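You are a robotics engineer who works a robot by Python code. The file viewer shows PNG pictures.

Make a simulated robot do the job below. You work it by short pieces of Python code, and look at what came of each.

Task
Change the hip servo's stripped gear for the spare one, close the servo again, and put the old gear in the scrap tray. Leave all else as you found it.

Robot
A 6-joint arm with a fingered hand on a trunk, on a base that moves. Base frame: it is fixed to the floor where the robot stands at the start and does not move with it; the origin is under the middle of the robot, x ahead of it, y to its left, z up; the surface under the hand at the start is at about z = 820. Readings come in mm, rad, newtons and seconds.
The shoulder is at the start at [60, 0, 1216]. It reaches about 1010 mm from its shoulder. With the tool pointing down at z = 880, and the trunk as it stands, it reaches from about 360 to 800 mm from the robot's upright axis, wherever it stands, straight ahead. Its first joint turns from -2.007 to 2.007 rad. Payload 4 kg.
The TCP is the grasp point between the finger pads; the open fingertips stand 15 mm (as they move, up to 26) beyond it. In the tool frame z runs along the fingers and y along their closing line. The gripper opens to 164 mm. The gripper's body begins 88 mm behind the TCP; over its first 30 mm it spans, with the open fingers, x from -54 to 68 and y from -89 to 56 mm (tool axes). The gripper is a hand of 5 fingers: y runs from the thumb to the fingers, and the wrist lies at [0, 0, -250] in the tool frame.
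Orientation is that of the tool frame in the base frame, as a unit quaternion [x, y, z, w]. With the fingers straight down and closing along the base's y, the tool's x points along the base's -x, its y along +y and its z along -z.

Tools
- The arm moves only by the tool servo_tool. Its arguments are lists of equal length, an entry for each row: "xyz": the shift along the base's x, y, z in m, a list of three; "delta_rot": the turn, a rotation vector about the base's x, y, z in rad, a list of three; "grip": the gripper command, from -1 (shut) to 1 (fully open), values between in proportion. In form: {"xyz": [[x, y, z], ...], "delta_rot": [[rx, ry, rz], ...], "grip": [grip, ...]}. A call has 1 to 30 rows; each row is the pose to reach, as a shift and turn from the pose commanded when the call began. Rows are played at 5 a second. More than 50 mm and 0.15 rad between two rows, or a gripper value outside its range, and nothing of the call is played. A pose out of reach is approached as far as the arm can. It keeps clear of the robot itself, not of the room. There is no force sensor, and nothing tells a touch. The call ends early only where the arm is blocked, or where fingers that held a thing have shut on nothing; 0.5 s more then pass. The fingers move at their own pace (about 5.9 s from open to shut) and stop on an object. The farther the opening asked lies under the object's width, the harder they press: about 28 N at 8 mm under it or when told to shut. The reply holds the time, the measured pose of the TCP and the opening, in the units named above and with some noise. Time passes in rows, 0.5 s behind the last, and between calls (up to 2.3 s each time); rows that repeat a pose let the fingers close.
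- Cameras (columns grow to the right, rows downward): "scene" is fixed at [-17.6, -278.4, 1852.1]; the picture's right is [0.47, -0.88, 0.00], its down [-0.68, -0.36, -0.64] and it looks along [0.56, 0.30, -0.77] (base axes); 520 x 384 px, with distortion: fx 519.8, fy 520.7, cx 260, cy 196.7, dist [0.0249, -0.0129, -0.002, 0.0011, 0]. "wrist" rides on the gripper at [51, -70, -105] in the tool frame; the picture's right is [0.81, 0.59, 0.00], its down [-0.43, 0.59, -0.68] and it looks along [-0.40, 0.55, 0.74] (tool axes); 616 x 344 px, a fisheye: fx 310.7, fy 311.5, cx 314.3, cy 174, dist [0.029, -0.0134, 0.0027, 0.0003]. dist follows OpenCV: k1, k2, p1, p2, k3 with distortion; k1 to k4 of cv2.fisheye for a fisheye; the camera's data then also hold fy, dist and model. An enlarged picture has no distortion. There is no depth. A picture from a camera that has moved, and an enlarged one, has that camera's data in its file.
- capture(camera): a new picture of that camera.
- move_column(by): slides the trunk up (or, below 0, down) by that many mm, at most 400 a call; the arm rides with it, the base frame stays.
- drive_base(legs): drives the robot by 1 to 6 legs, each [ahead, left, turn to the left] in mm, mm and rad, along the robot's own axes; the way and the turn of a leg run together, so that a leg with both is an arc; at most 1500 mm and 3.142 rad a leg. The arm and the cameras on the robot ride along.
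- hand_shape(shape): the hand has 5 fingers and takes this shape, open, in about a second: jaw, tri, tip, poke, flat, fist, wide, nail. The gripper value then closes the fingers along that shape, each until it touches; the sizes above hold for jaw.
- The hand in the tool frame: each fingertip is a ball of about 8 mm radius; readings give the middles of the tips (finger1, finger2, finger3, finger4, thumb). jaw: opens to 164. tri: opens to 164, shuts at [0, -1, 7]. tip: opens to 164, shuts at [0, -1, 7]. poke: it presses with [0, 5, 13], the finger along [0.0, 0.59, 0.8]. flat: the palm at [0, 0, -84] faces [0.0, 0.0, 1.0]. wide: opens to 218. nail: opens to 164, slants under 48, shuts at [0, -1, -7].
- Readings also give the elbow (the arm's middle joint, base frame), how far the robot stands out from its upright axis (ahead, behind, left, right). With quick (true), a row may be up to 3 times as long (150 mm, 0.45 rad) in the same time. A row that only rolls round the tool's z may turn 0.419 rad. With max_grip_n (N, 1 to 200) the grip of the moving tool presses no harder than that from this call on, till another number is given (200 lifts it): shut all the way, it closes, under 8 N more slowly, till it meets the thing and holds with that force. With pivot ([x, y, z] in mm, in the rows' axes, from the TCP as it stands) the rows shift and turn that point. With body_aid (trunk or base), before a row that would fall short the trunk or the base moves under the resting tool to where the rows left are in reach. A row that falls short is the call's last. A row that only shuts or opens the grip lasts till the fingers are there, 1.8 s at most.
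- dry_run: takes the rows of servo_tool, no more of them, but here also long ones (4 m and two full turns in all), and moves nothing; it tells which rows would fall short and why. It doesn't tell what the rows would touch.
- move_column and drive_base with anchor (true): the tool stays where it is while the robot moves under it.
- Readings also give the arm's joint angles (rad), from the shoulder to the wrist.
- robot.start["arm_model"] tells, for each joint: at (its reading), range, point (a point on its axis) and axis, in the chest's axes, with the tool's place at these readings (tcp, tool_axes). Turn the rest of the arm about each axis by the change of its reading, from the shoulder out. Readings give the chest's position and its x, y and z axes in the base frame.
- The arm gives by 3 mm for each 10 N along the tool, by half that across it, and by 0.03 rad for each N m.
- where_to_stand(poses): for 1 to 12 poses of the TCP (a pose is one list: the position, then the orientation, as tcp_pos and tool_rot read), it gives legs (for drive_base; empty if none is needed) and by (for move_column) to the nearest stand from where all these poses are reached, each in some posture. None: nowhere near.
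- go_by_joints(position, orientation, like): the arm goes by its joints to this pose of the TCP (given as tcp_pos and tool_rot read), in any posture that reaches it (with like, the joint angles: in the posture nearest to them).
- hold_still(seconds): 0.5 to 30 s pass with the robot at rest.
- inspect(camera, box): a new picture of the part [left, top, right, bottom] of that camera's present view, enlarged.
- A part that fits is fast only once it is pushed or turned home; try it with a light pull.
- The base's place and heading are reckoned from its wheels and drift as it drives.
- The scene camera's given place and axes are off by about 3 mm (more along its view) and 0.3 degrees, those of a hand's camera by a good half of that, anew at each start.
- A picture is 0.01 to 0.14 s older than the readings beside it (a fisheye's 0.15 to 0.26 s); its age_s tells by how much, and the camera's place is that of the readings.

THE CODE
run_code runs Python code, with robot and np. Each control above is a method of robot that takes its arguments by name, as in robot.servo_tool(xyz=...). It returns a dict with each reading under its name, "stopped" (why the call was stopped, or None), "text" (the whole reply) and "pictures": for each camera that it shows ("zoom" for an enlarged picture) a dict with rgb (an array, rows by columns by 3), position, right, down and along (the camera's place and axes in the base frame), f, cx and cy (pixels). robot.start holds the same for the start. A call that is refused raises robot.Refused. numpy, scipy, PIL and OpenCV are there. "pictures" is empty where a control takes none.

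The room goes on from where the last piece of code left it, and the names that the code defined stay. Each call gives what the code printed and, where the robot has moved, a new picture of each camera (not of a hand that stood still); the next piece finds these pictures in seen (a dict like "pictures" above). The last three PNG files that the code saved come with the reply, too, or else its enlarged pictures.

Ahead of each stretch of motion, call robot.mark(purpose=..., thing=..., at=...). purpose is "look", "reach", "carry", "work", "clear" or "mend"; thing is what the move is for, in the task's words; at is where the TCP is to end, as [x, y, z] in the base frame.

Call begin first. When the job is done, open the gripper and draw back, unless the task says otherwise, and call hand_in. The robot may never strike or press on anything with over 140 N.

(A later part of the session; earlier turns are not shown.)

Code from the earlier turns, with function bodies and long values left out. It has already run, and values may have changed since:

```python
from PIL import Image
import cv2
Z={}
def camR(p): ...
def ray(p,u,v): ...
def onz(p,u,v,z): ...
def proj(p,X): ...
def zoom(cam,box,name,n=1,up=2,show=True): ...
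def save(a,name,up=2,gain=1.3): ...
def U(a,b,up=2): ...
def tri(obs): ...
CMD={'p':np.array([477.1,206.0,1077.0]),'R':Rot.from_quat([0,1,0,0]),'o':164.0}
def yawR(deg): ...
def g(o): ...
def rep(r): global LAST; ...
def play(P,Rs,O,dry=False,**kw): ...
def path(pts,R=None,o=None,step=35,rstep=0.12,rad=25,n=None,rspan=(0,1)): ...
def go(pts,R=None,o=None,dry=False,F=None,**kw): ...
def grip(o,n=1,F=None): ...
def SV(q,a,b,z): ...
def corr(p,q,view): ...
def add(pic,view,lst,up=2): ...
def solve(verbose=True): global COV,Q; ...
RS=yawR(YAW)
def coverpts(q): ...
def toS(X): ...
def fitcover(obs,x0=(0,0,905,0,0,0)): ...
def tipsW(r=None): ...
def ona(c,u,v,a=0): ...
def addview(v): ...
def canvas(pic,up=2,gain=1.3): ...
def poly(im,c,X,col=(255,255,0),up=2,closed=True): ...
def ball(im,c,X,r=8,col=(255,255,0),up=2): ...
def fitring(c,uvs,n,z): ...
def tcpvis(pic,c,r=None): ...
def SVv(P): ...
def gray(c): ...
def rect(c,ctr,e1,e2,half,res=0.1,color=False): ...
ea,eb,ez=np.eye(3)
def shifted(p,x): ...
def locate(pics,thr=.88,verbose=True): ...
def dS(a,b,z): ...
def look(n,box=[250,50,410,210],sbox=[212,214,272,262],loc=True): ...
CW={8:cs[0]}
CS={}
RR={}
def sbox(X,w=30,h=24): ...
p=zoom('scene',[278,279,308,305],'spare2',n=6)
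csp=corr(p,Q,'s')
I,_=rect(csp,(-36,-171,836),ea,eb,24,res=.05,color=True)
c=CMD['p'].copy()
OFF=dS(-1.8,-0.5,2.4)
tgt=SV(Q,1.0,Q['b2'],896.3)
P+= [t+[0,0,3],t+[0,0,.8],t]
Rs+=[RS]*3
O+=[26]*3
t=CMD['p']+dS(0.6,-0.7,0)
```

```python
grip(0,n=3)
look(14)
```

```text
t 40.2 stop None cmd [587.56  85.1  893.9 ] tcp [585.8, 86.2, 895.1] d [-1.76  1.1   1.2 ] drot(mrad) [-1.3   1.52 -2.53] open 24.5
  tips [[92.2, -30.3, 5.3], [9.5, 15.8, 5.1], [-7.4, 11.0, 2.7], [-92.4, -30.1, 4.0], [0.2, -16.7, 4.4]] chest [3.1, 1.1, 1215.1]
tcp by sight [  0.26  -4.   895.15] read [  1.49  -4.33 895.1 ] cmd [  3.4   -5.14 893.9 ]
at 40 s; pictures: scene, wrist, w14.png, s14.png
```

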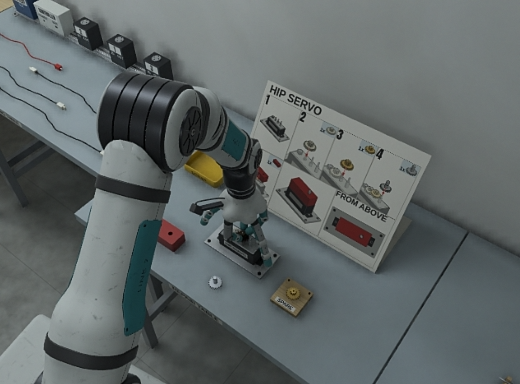

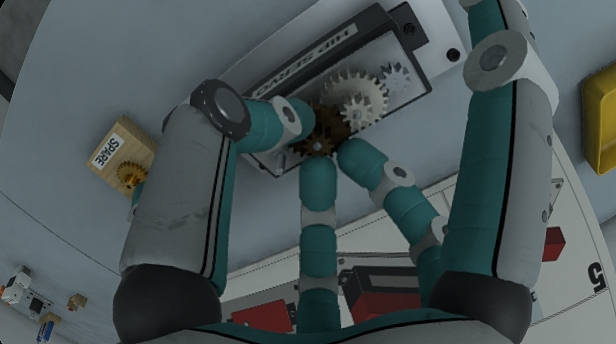

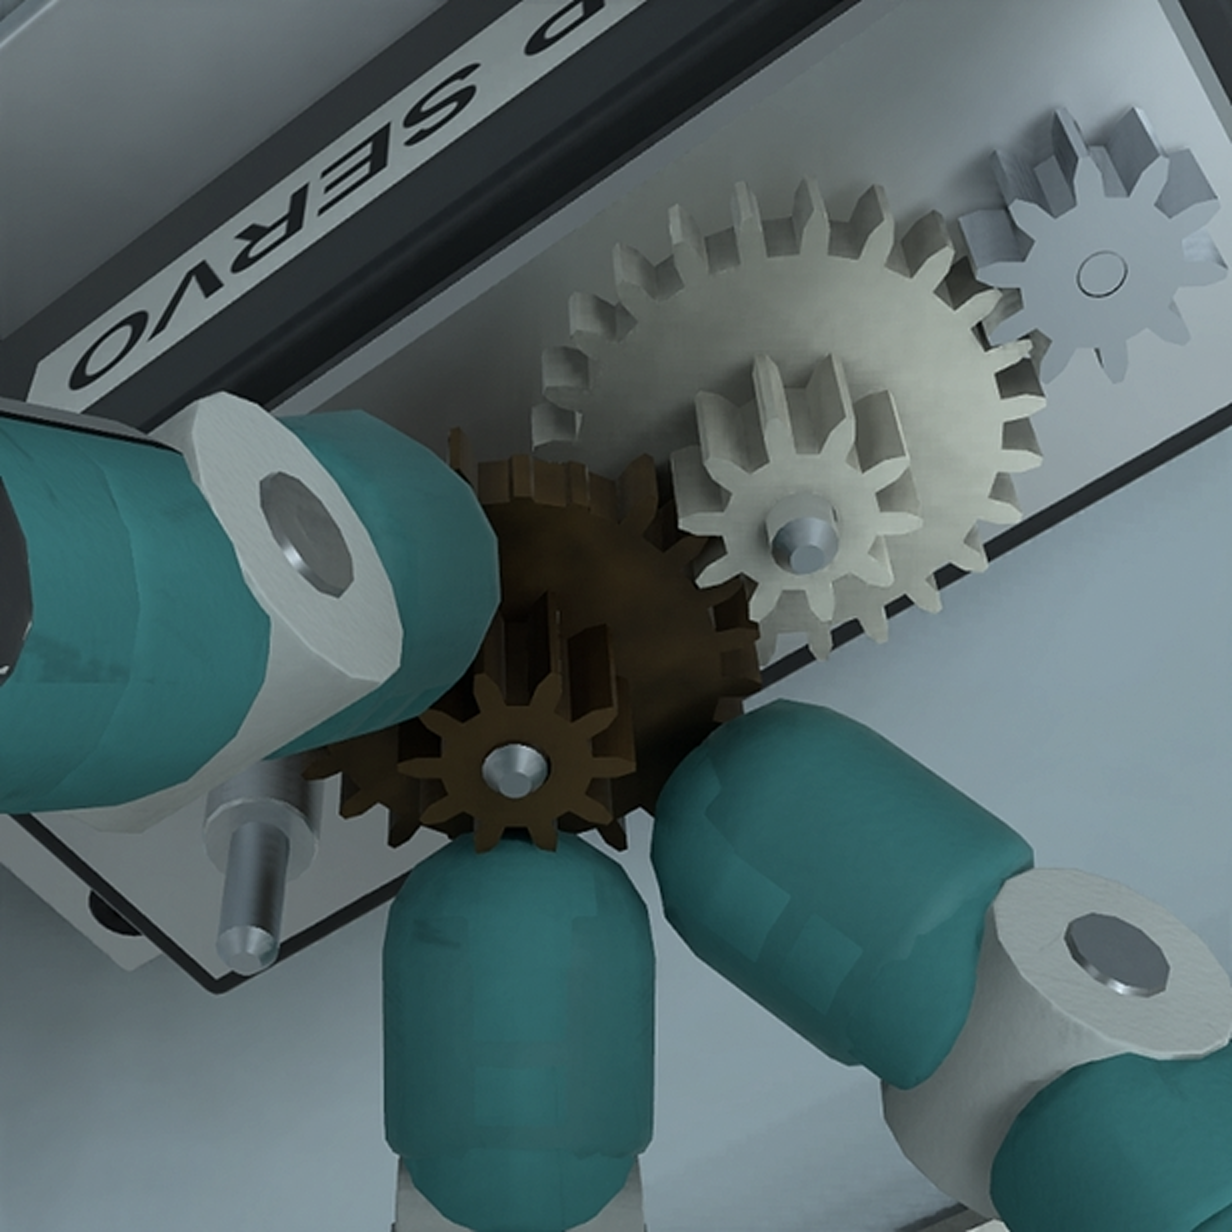

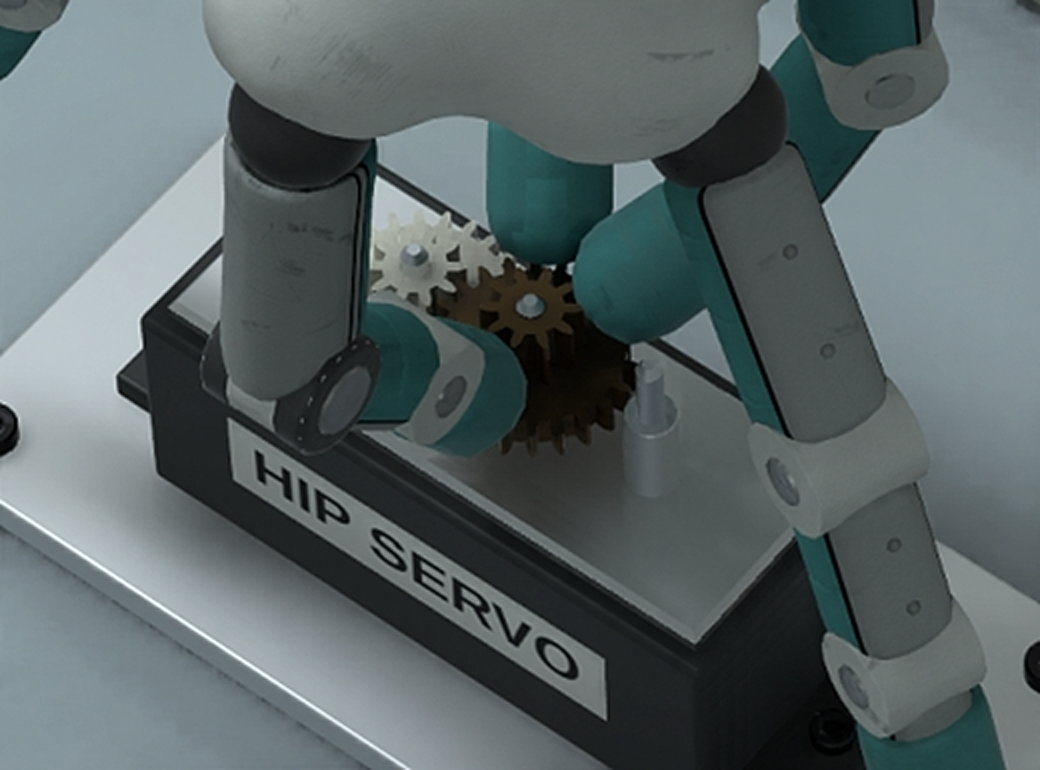

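```python
c=CMD['p'].copy()
play([c+[0,0,z] for z in(1.5,2.5,3.2)],[RS]*3,[0]*3)
look(15)
```

```text
t 41.0 stop None cmd [587.56  85.1  897.1 ] tcp [585.2, 85.2, 898.5] d [-2.36  0.1   1.4 ] drot(mrad) [-1.3   1.52 -2.53] open 24.1
  tips [[92.2, -30.3, 5.3], [10.4, 13.8, 5.2], [-7.7, 10.0, 3.1], [-89.1, -28.8, 5.1], [0.2, -16.7, 4.4]] chest [3.1, 1.2, 1215.0]
tcp by sight [  0.32  -5.27 896.97] read [  1.06  -5.41 898.5 ] cmd [  3.4   -5.14 897.1 ]
at 41 s; pictures: scene, wrist, w15.png, s15.png
```

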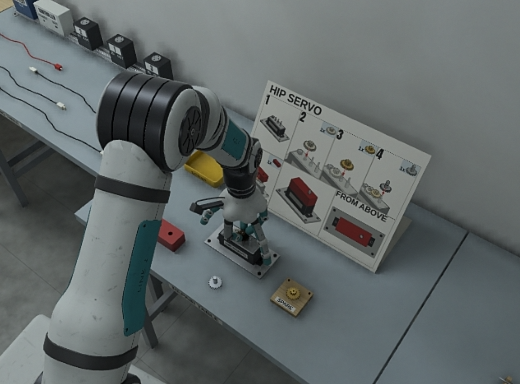

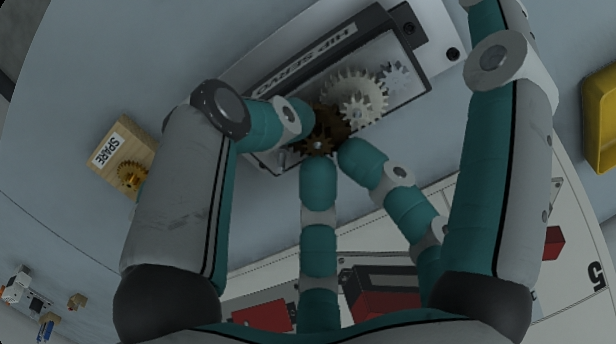

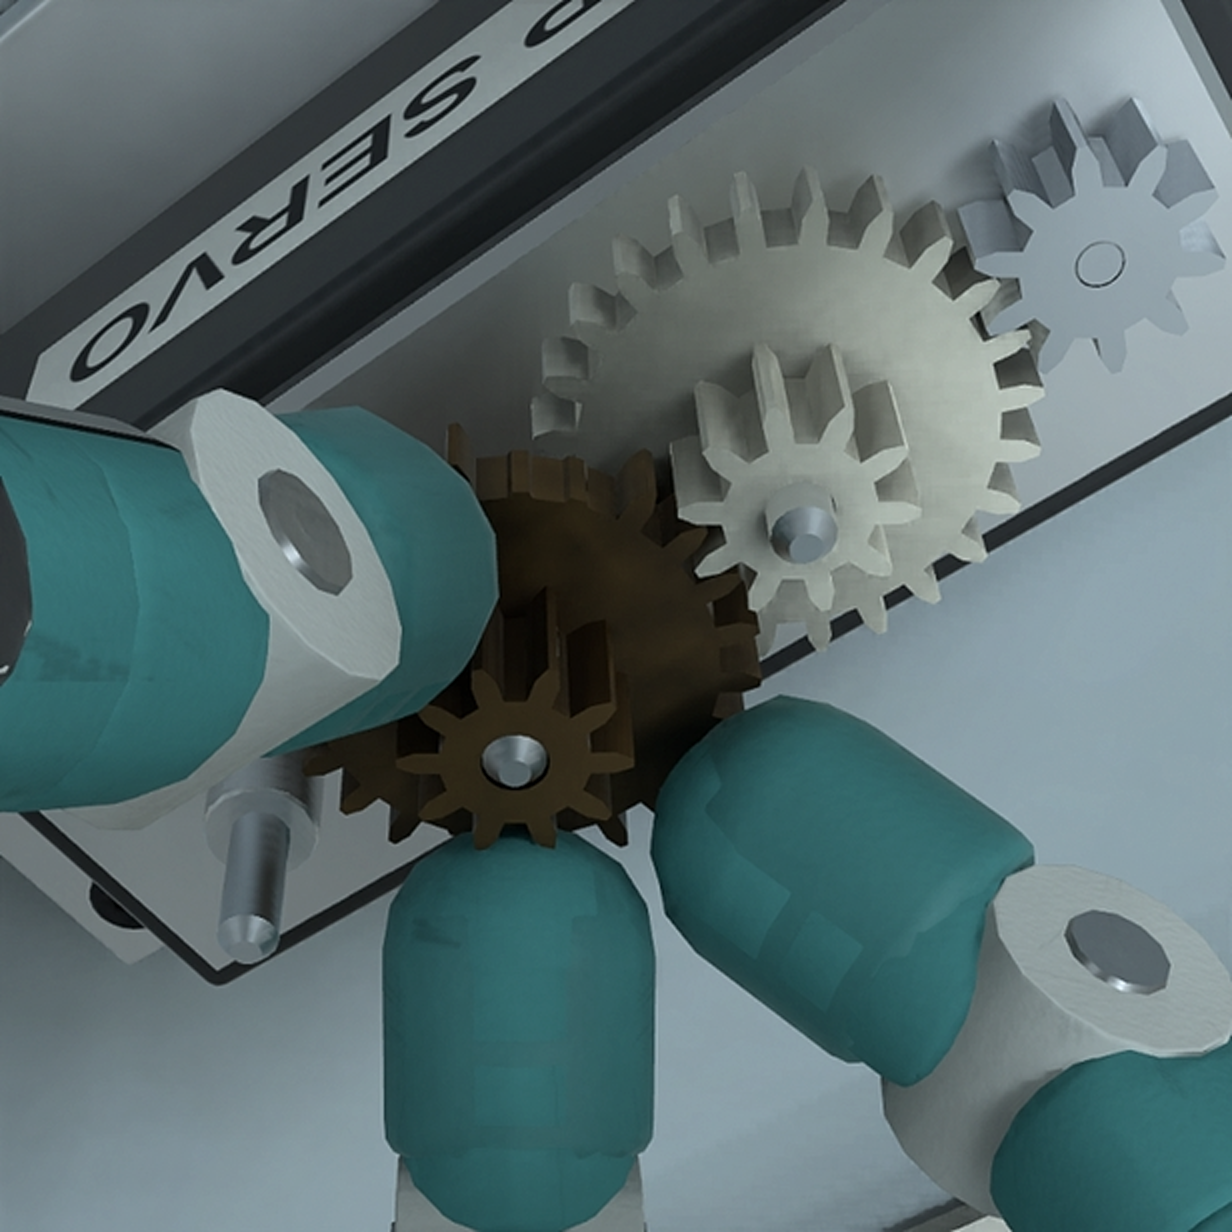

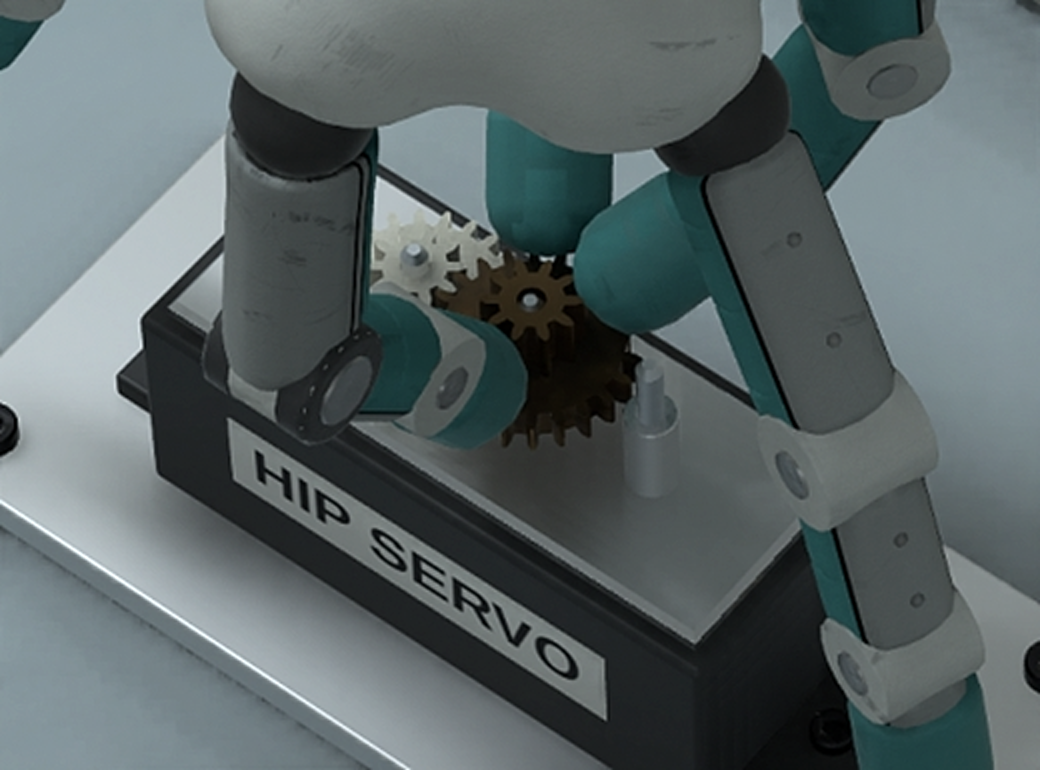

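```python
c=CMD['p'].copy()
robot.mark(purpose='carry',thing="the stripped gear",at=[765,295,850])
zs_=(2,5,8,10,10.5)
play([c+[0,0,z] for z in zs_],[RS]*len(zs_),[0]*len(zs_))
look(16)
```

```text
t 42.5 stop None cmd [587.56  85.1  907.6 ] tcp [586.8, 85.5, 908.3] d [-0.76  0.4   0.7 ] drot(mrad) [-2.82  0.22 -2.53] open 23.0
  tips [[92.5, -30.0, 4.0], [7.5, 10.7, 4.3], [-7.7, 10.0, 3.1], [-89.9, -29.0, 4.0], [-0.5, -12.3, 1.7]] chest [3.3, 1.0, 1215.1]
tcp by sight [  2.14  -3.62 908.02] read [  2.59  -4.86 908.3 ] cmd [  3.4   -5.14 907.6 ]
at 43 s; pictures: scene, wrist, w16.png, s16.png
```

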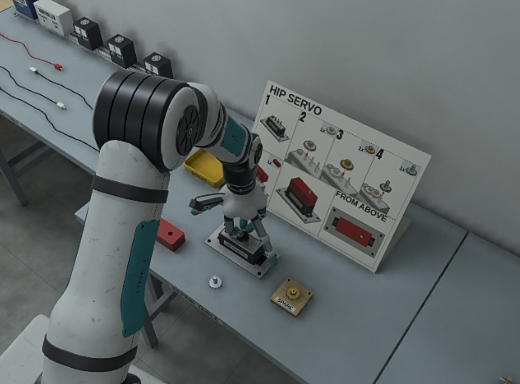

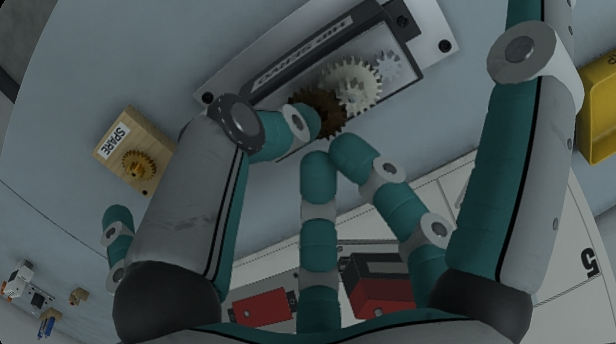

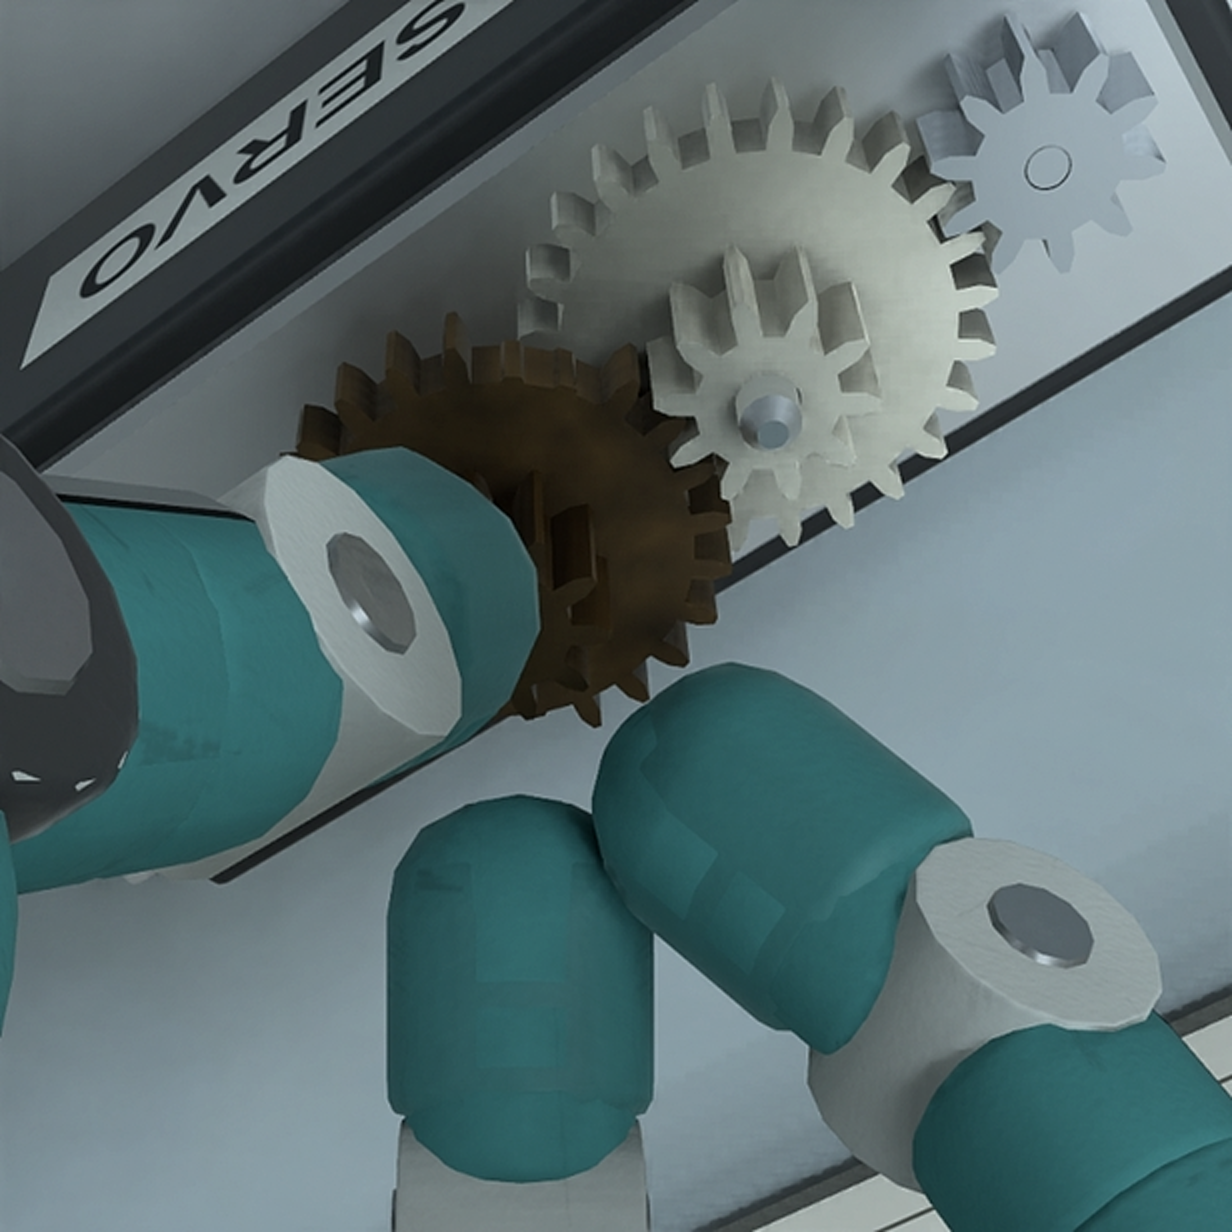

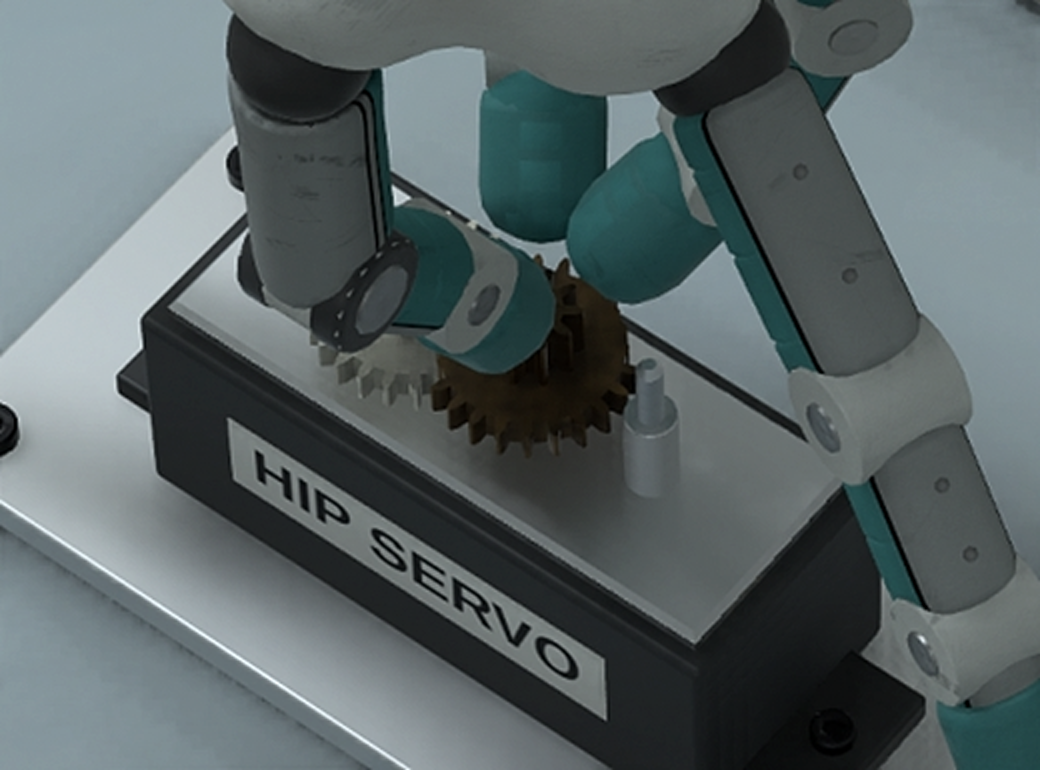

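```python
def toolcam(n,which='w'):
    t,Rt=tcpvis(f'w{n}',CW[n],RR[n]);c=dict(CW[n] if which=='w' else CS[n])
    c['position']=Rt.inv().apply(c['position']-t)
    for k in('right','down','along'): c[k]=Rt.inv().apply(c[k])
    return c
def onx(c,u,v,x):
    o,d=ray(c,u,v);return o+d*(x-o[0])/d[0]
for n,w_,s_ in((9,(387,607),(597,410)),(12,(267,478),(437,414)),(13,(306,534),(451,396)),(16,(370,592),(484,305))):
    print(n,[ (onx(toolcam(n),*U(*w_),h)[1:],onx(toolcam(n,'s'),*U(*s_),-h)[1:]) for h in(8.5,9.5)],RR[n]['fingertips'][4])
def planeview(c,org,e1,e2,half=25,res=.05):
    n=int(half/res);t=np.arange(-n,n+1)*res;A,B=np.meshgrid(t,t)
    P=np.array(org)+A.reshape(-1,1)*np.array(e1)+B.reshape(-1,1)*np.array(e2)
    uv=proj(c,P).astype(np.float32).reshape(2*n+1,2*n+1,2)
    I=cv2.remap(c['rgb'],uv[...,0],uv[...,1],cv2.INTER_CUBIC);I=np.clip(I*1.6,0,255).astype(np.uint8)
    for k in range(0,2*n+1,int(5/res)): I[k,::3]=255;I[::3,k]=255
    return I
for n in(12,14):
    im=canvas(f'w{n}',gain=1.7);c=toolcam(n)
    for X in RR[n]['fingertips']: ball(im,c,np.array(X))
    Image.fromarray(im).save(f'o{n}.png')
im=canvas('s12',gain=1.7);c=toolcam(12,'s')
for X in RR[12]['fingertips']: ball(im,c,np.array(X))
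Image.fromarray(im).save('os12.png')
```

```text
9 [(array([-23.85, -11.47]), array([-21.82,  -7.68])), (array([-25.01, -13.76]), array([-23.01,  -9.86]))] [0.1, -12.2, 7.2]
12 [(array([-33.04, -14.71]), array([-29.52,  -8.26])), (array([-33.97, -16.99]), array([-30.63, -10.36]))] [0.5, -21.5, 6.2]
13 [(array([-30.15, -15.61]), array([-26.92,  -9.51])), (array([-31.15, -17.86]), array([-28.04, -11.62]))] [0.2, -16.7, 4.4]
16 [(array([-26.25, -15.79]), array([-20.46,  -8.59])), (array([-27.37, -18.07]), array([-21.6 , -10.68]))] [-0.5, -12.3, 1.7]
at 43 s; pictures: o12.png, o14.png, os12.png
```

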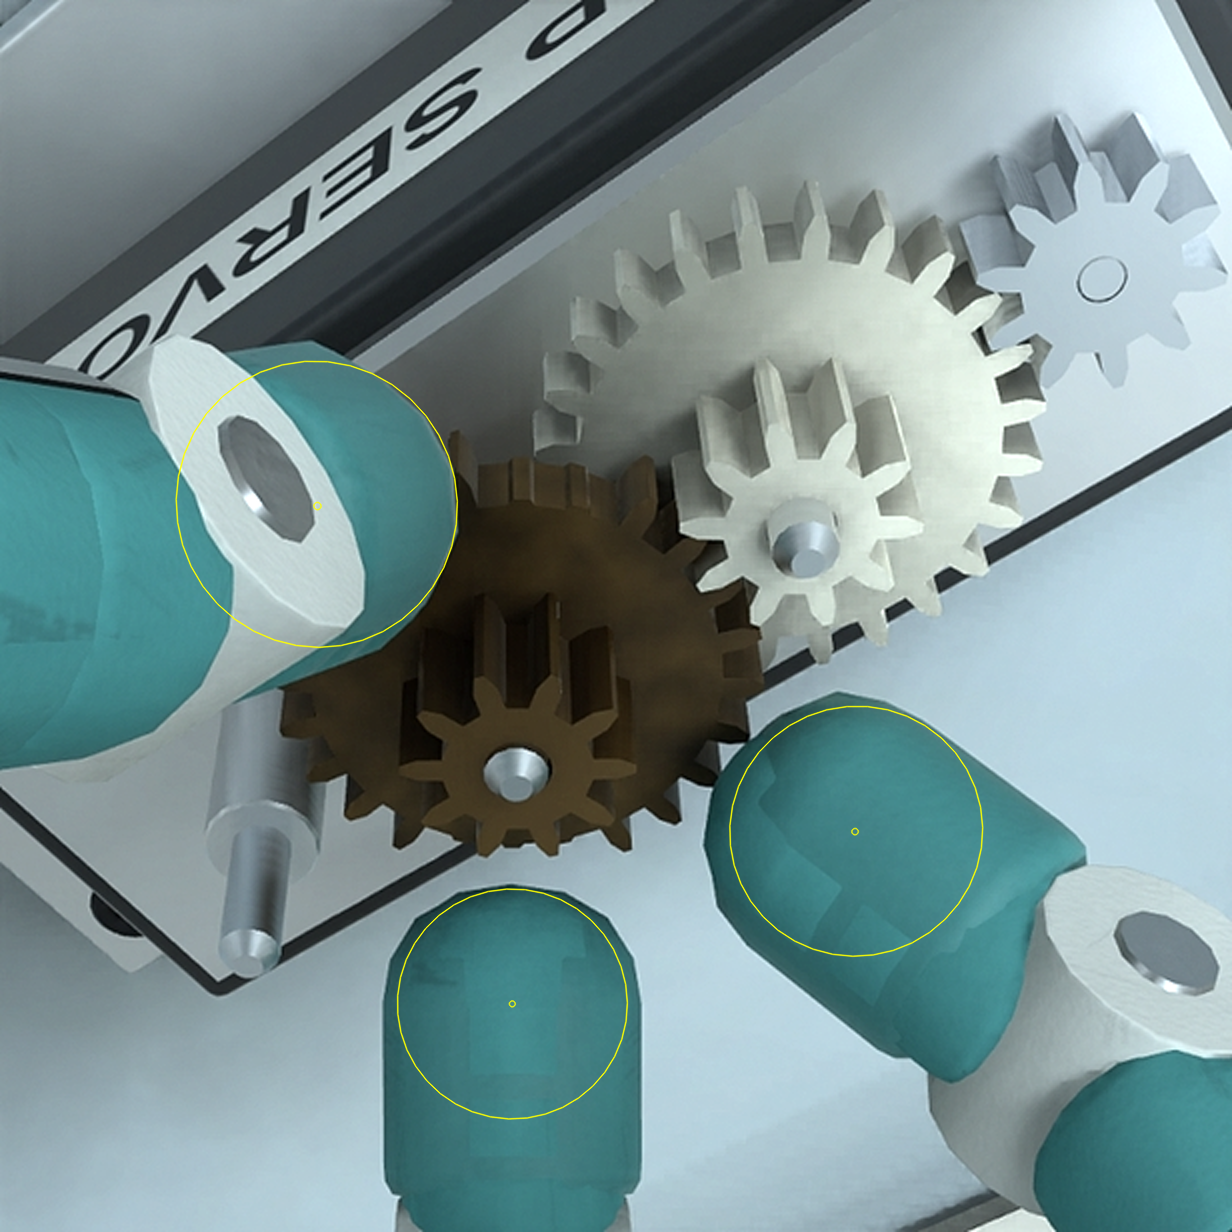

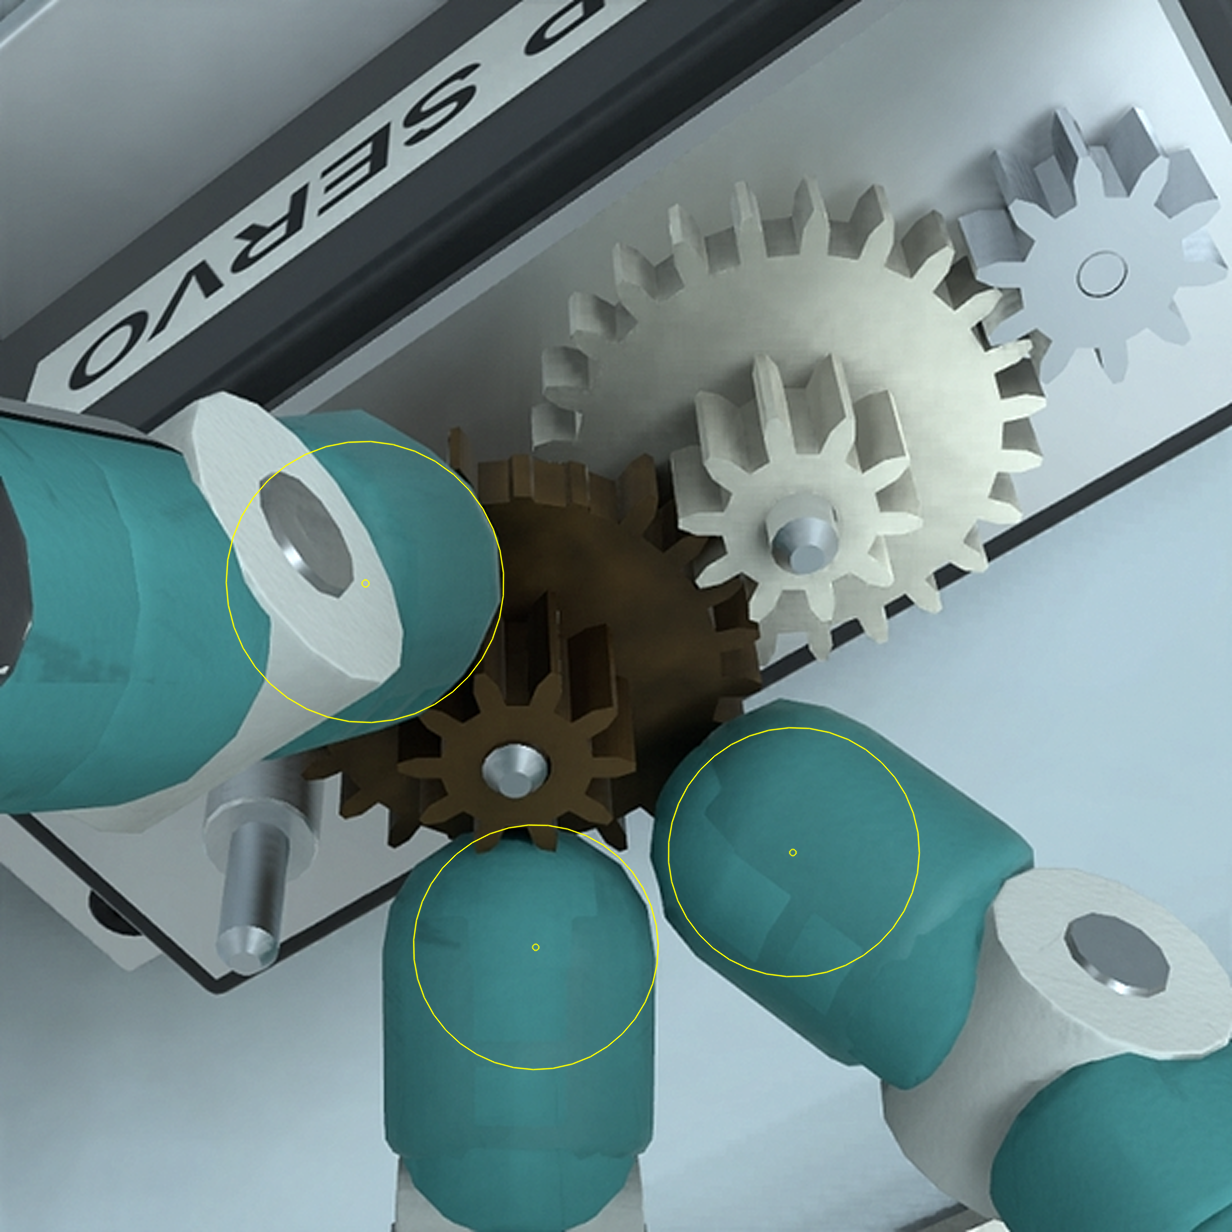

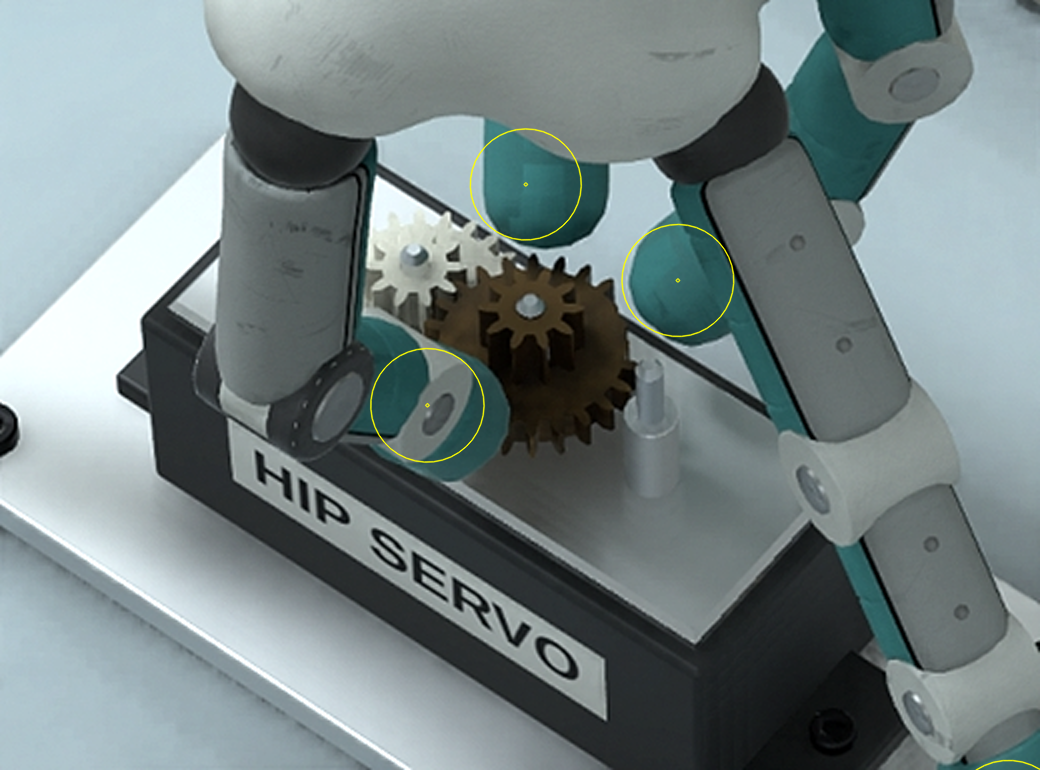

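```python
robot.mark(purpose='mend',thing="the stripped gear",at=SV(Q,1,Q['b2'],897.3).round(1).tolist())
c=CMD['p'].copy();t=SV(Q,3.6,-5.9,895.7)
play([c,t+[0,0,7],t+[0,0,2.5],t+[0,0,.5],t],[RS]*5,[23]*5)
look(17)
```

```text
t 44.8 stop None cmd [587.63  84.31 895.7 ] tcp [585.7, 83.4, 896.2] d [-1.93 -0.91  0.5 ] drot(mrad) [-2.82  0.22 -2.53] open 23.1
  tips [[113.0, -36.0, -10.6], [11.1, 15.7, 5.9], [-11.9, 15.5, 5.4], [-112.8, -36.0, -10.9], [-0.1, -19.0, 6.2]] chest [3.2, 0.9, 1215.1]
tcp by sight [  1.94  -7.31 896.46] read [  1.84  -7.11 896.2 ] cmd [  3.6  -5.9 895.7]
at 45 s; pictures: scene, wrist, w17.png, s17.png
```

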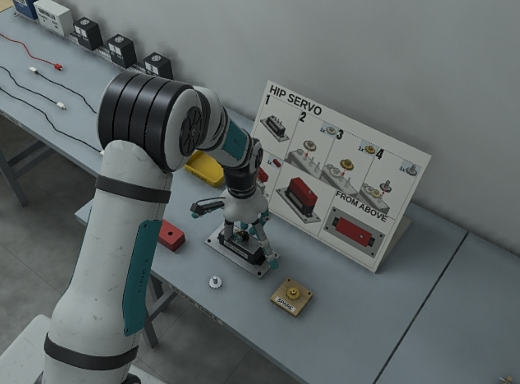

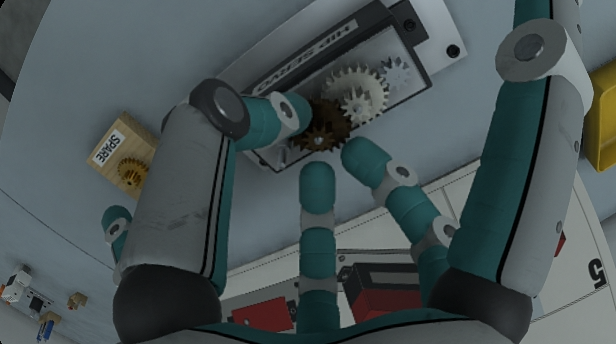

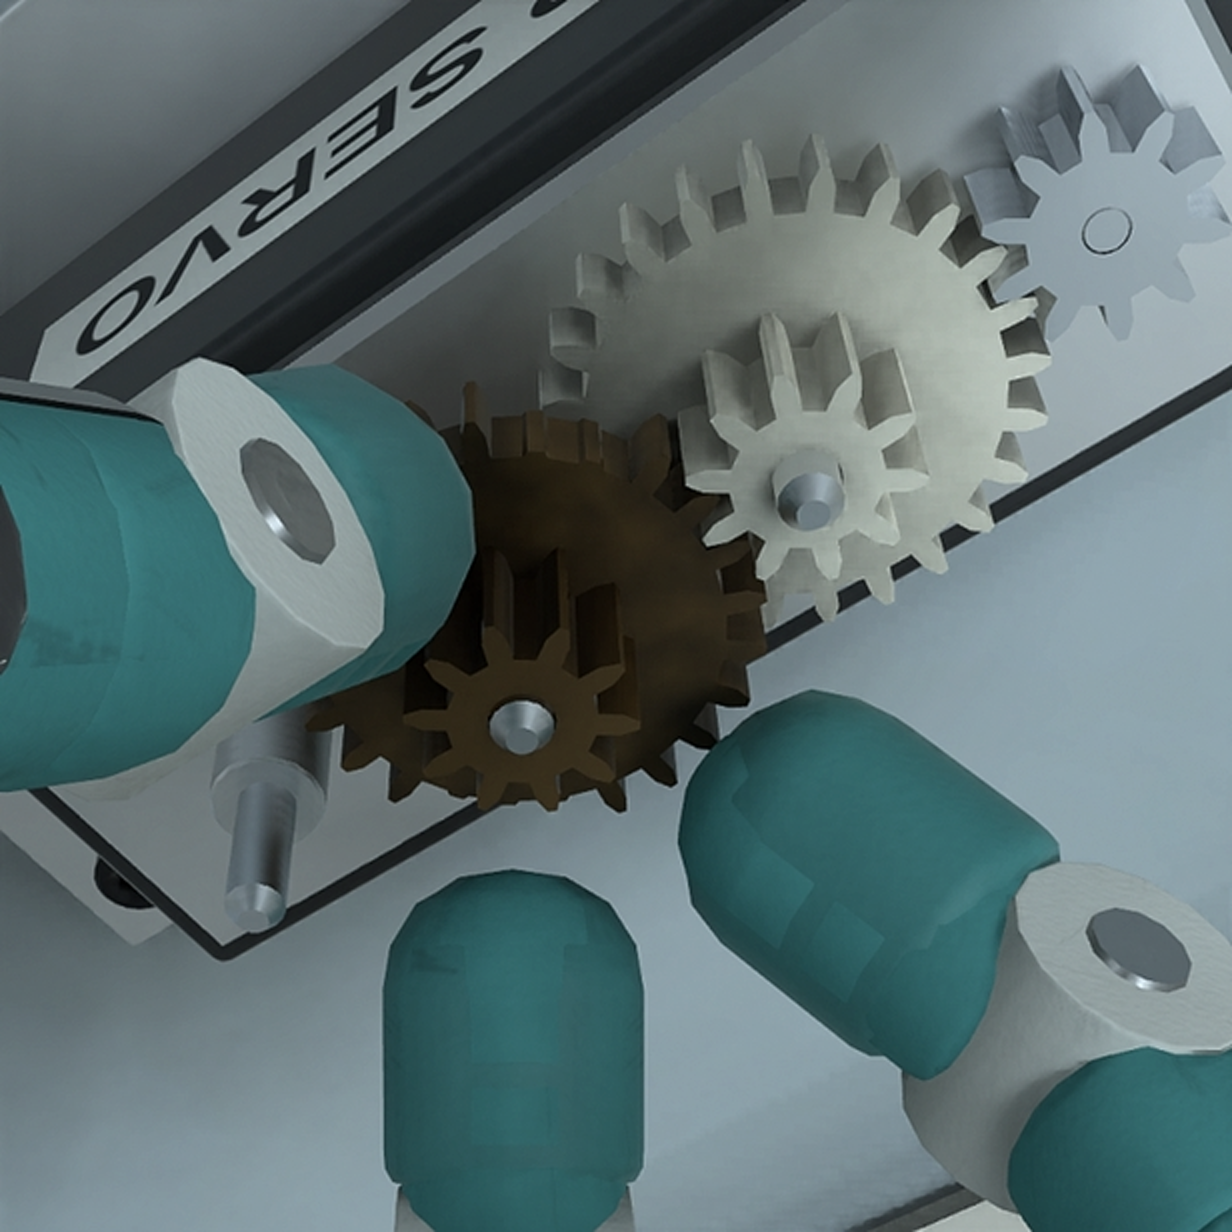

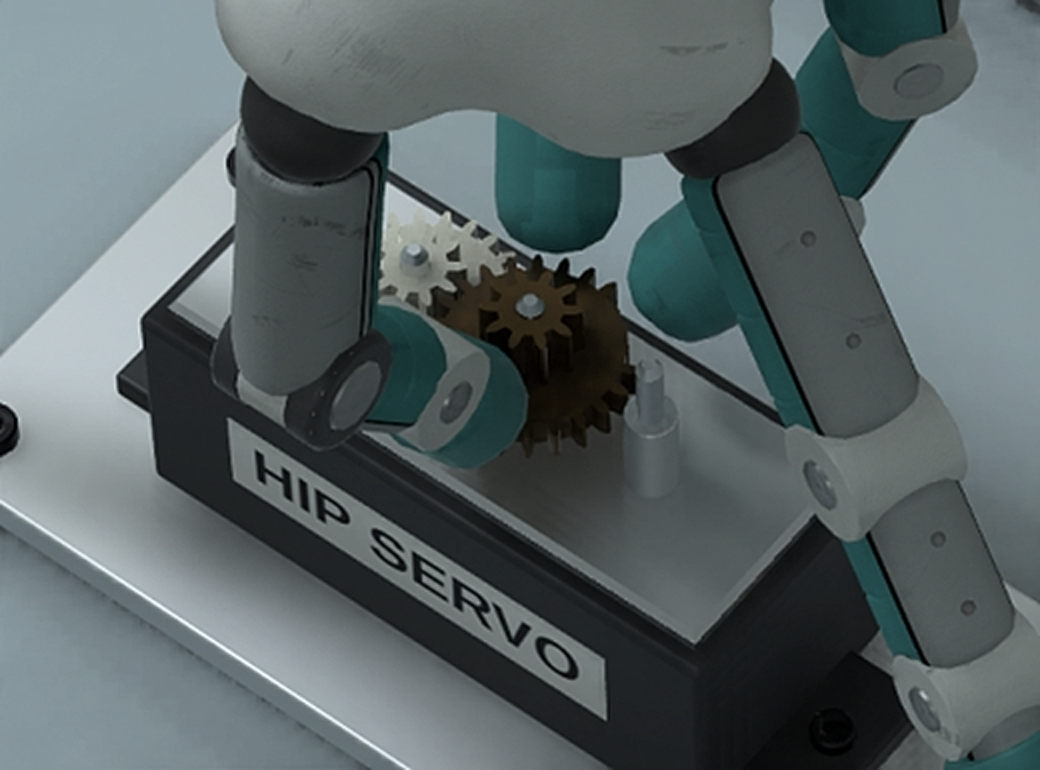

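```python
t=CMD['p']+dS(-0.8,2.2,0.9)
play([t],[RS],[23])
grip(0,n=2,F=8)
look(18)
```

```text
t 45.2 stop None cmd [587.19  86.61 896.6 ] tcp [586.8, 88.5, 898.9] d [-0.39  1.89  2.3 ] drot(mrad) [-2.82  0.22 -2.53] open 23.1
  tips [[113.0, -36.0, -10.6], [11.1, 15.7, 5.9], [-11.9, 15.5, 5.4], [-112.8, -36.0, -10.9], [-0.1, -19.0, 6.2]] chest [3.2, 1.0, 1215.1]
t 47.1 stop None cmd [587.19  86.61 896.6 ] tcp [586.7, 88.1, 899.2] d [-0.49  1.49  2.6 ] drot(mrad) [-1.3   1.52 -2.53] open 11.6
  tips [[96.6, -32.0, 1.8], [7.3, 9.4, 5.7], [-7.1, 8.7, 6.0], [-98.2, -32.2, 0.3], [0.5, -14.0, 6.1]] chest [3.1, 0.9, 1215.1]
tcp by sight [  2.    -2.97 899.34] read [  2.08  -2.31 899.2 ] cmd [  2.8  -3.7 896.6]
at 47 s; pictures: scene, wrist, w18.png, s18.png
```

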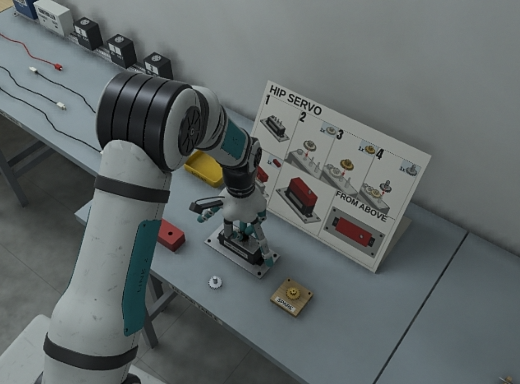

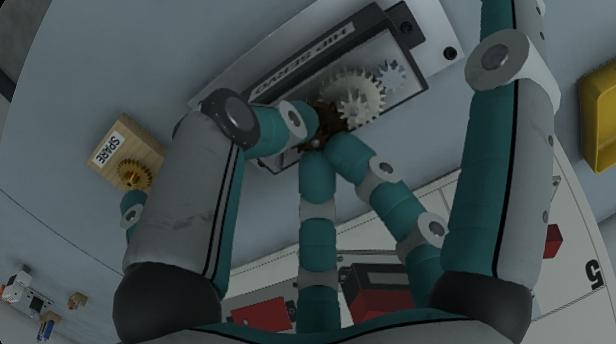

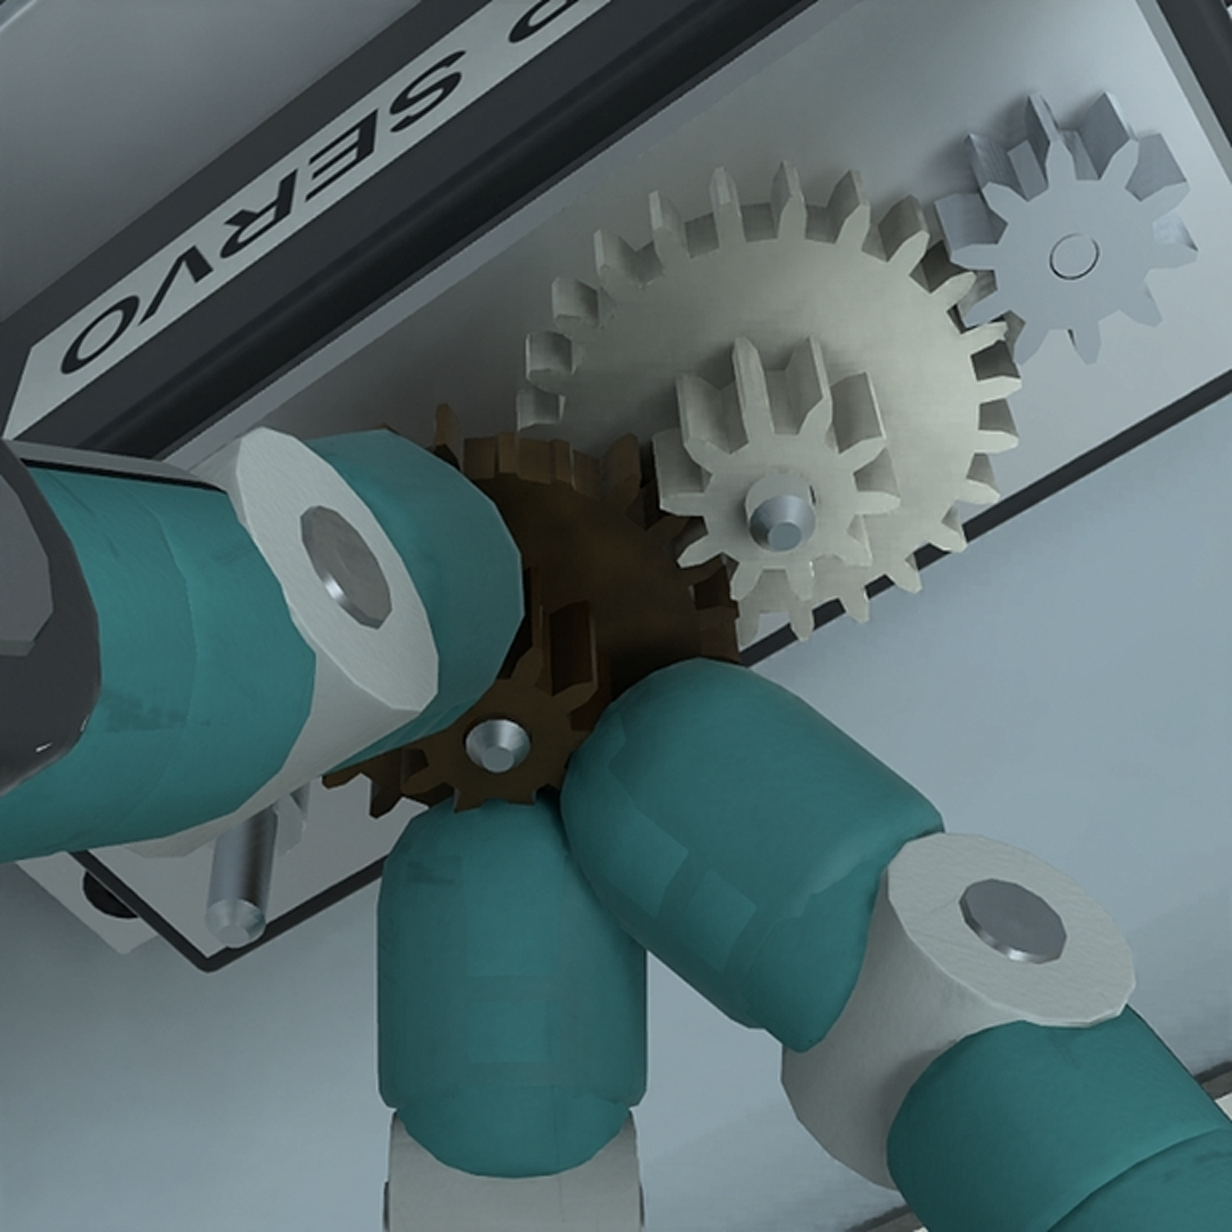

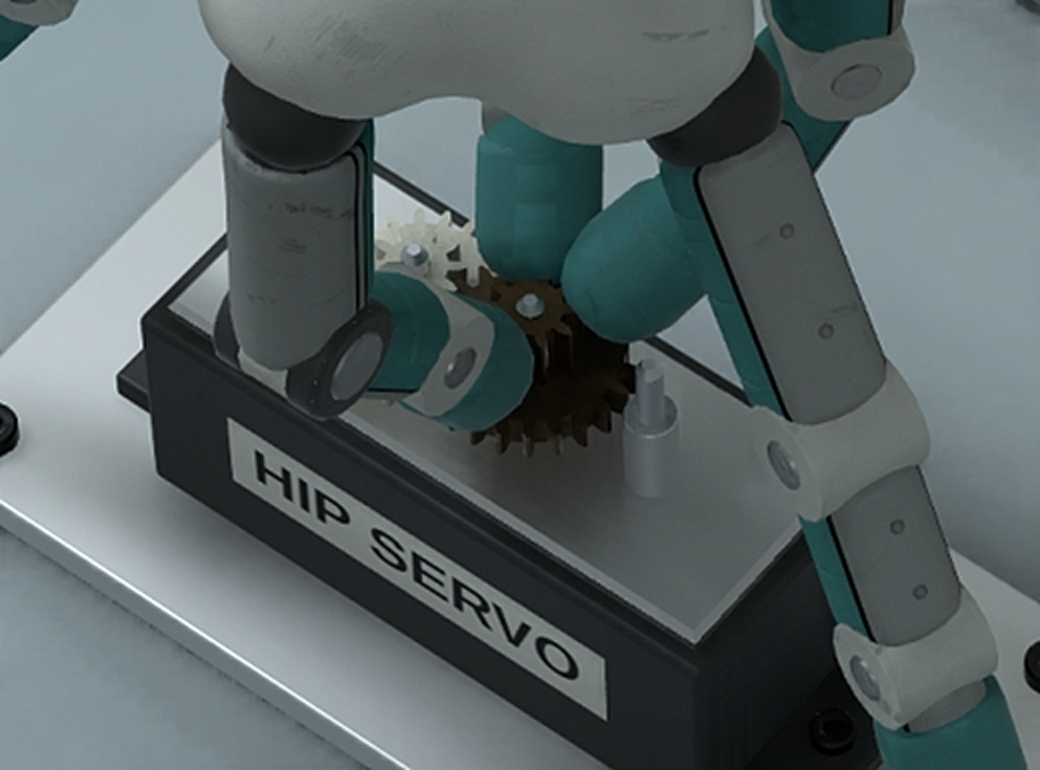

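```python
c=CMD['p'].copy();t=SV(Q,2.5,-5.0,895.6)
play([c,c+(t-c)*.4,c+(t-c)*.8,t],[RS]*4,[19]*4)
look(19)
```

```text
t 49.0 stop None cmd [586.69  85.38 895.6 ] tcp [585.0, 84.7, 896.1] d [-1.69 -0.68  0.5 ] drot(mrad) [-2.82  0.22 -2.53] open 20.5
  tips [[113.4, -36.5, -10.3], [10.0, 14.8, 6.8], [-9.7, 13.5, 5.9], [-111.2, -35.9, -9.0], [0.7, -18.1, 6.2]] chest [3.3, 0.9, 1215.1]
tcp by sight [  1.36  -4.85 896.71] read [  0.94  -5.94 896.1 ] cmd [  2.5  -5.  895.6]
at 49 s; pictures: scene, wrist, w19.png, s19.png
```

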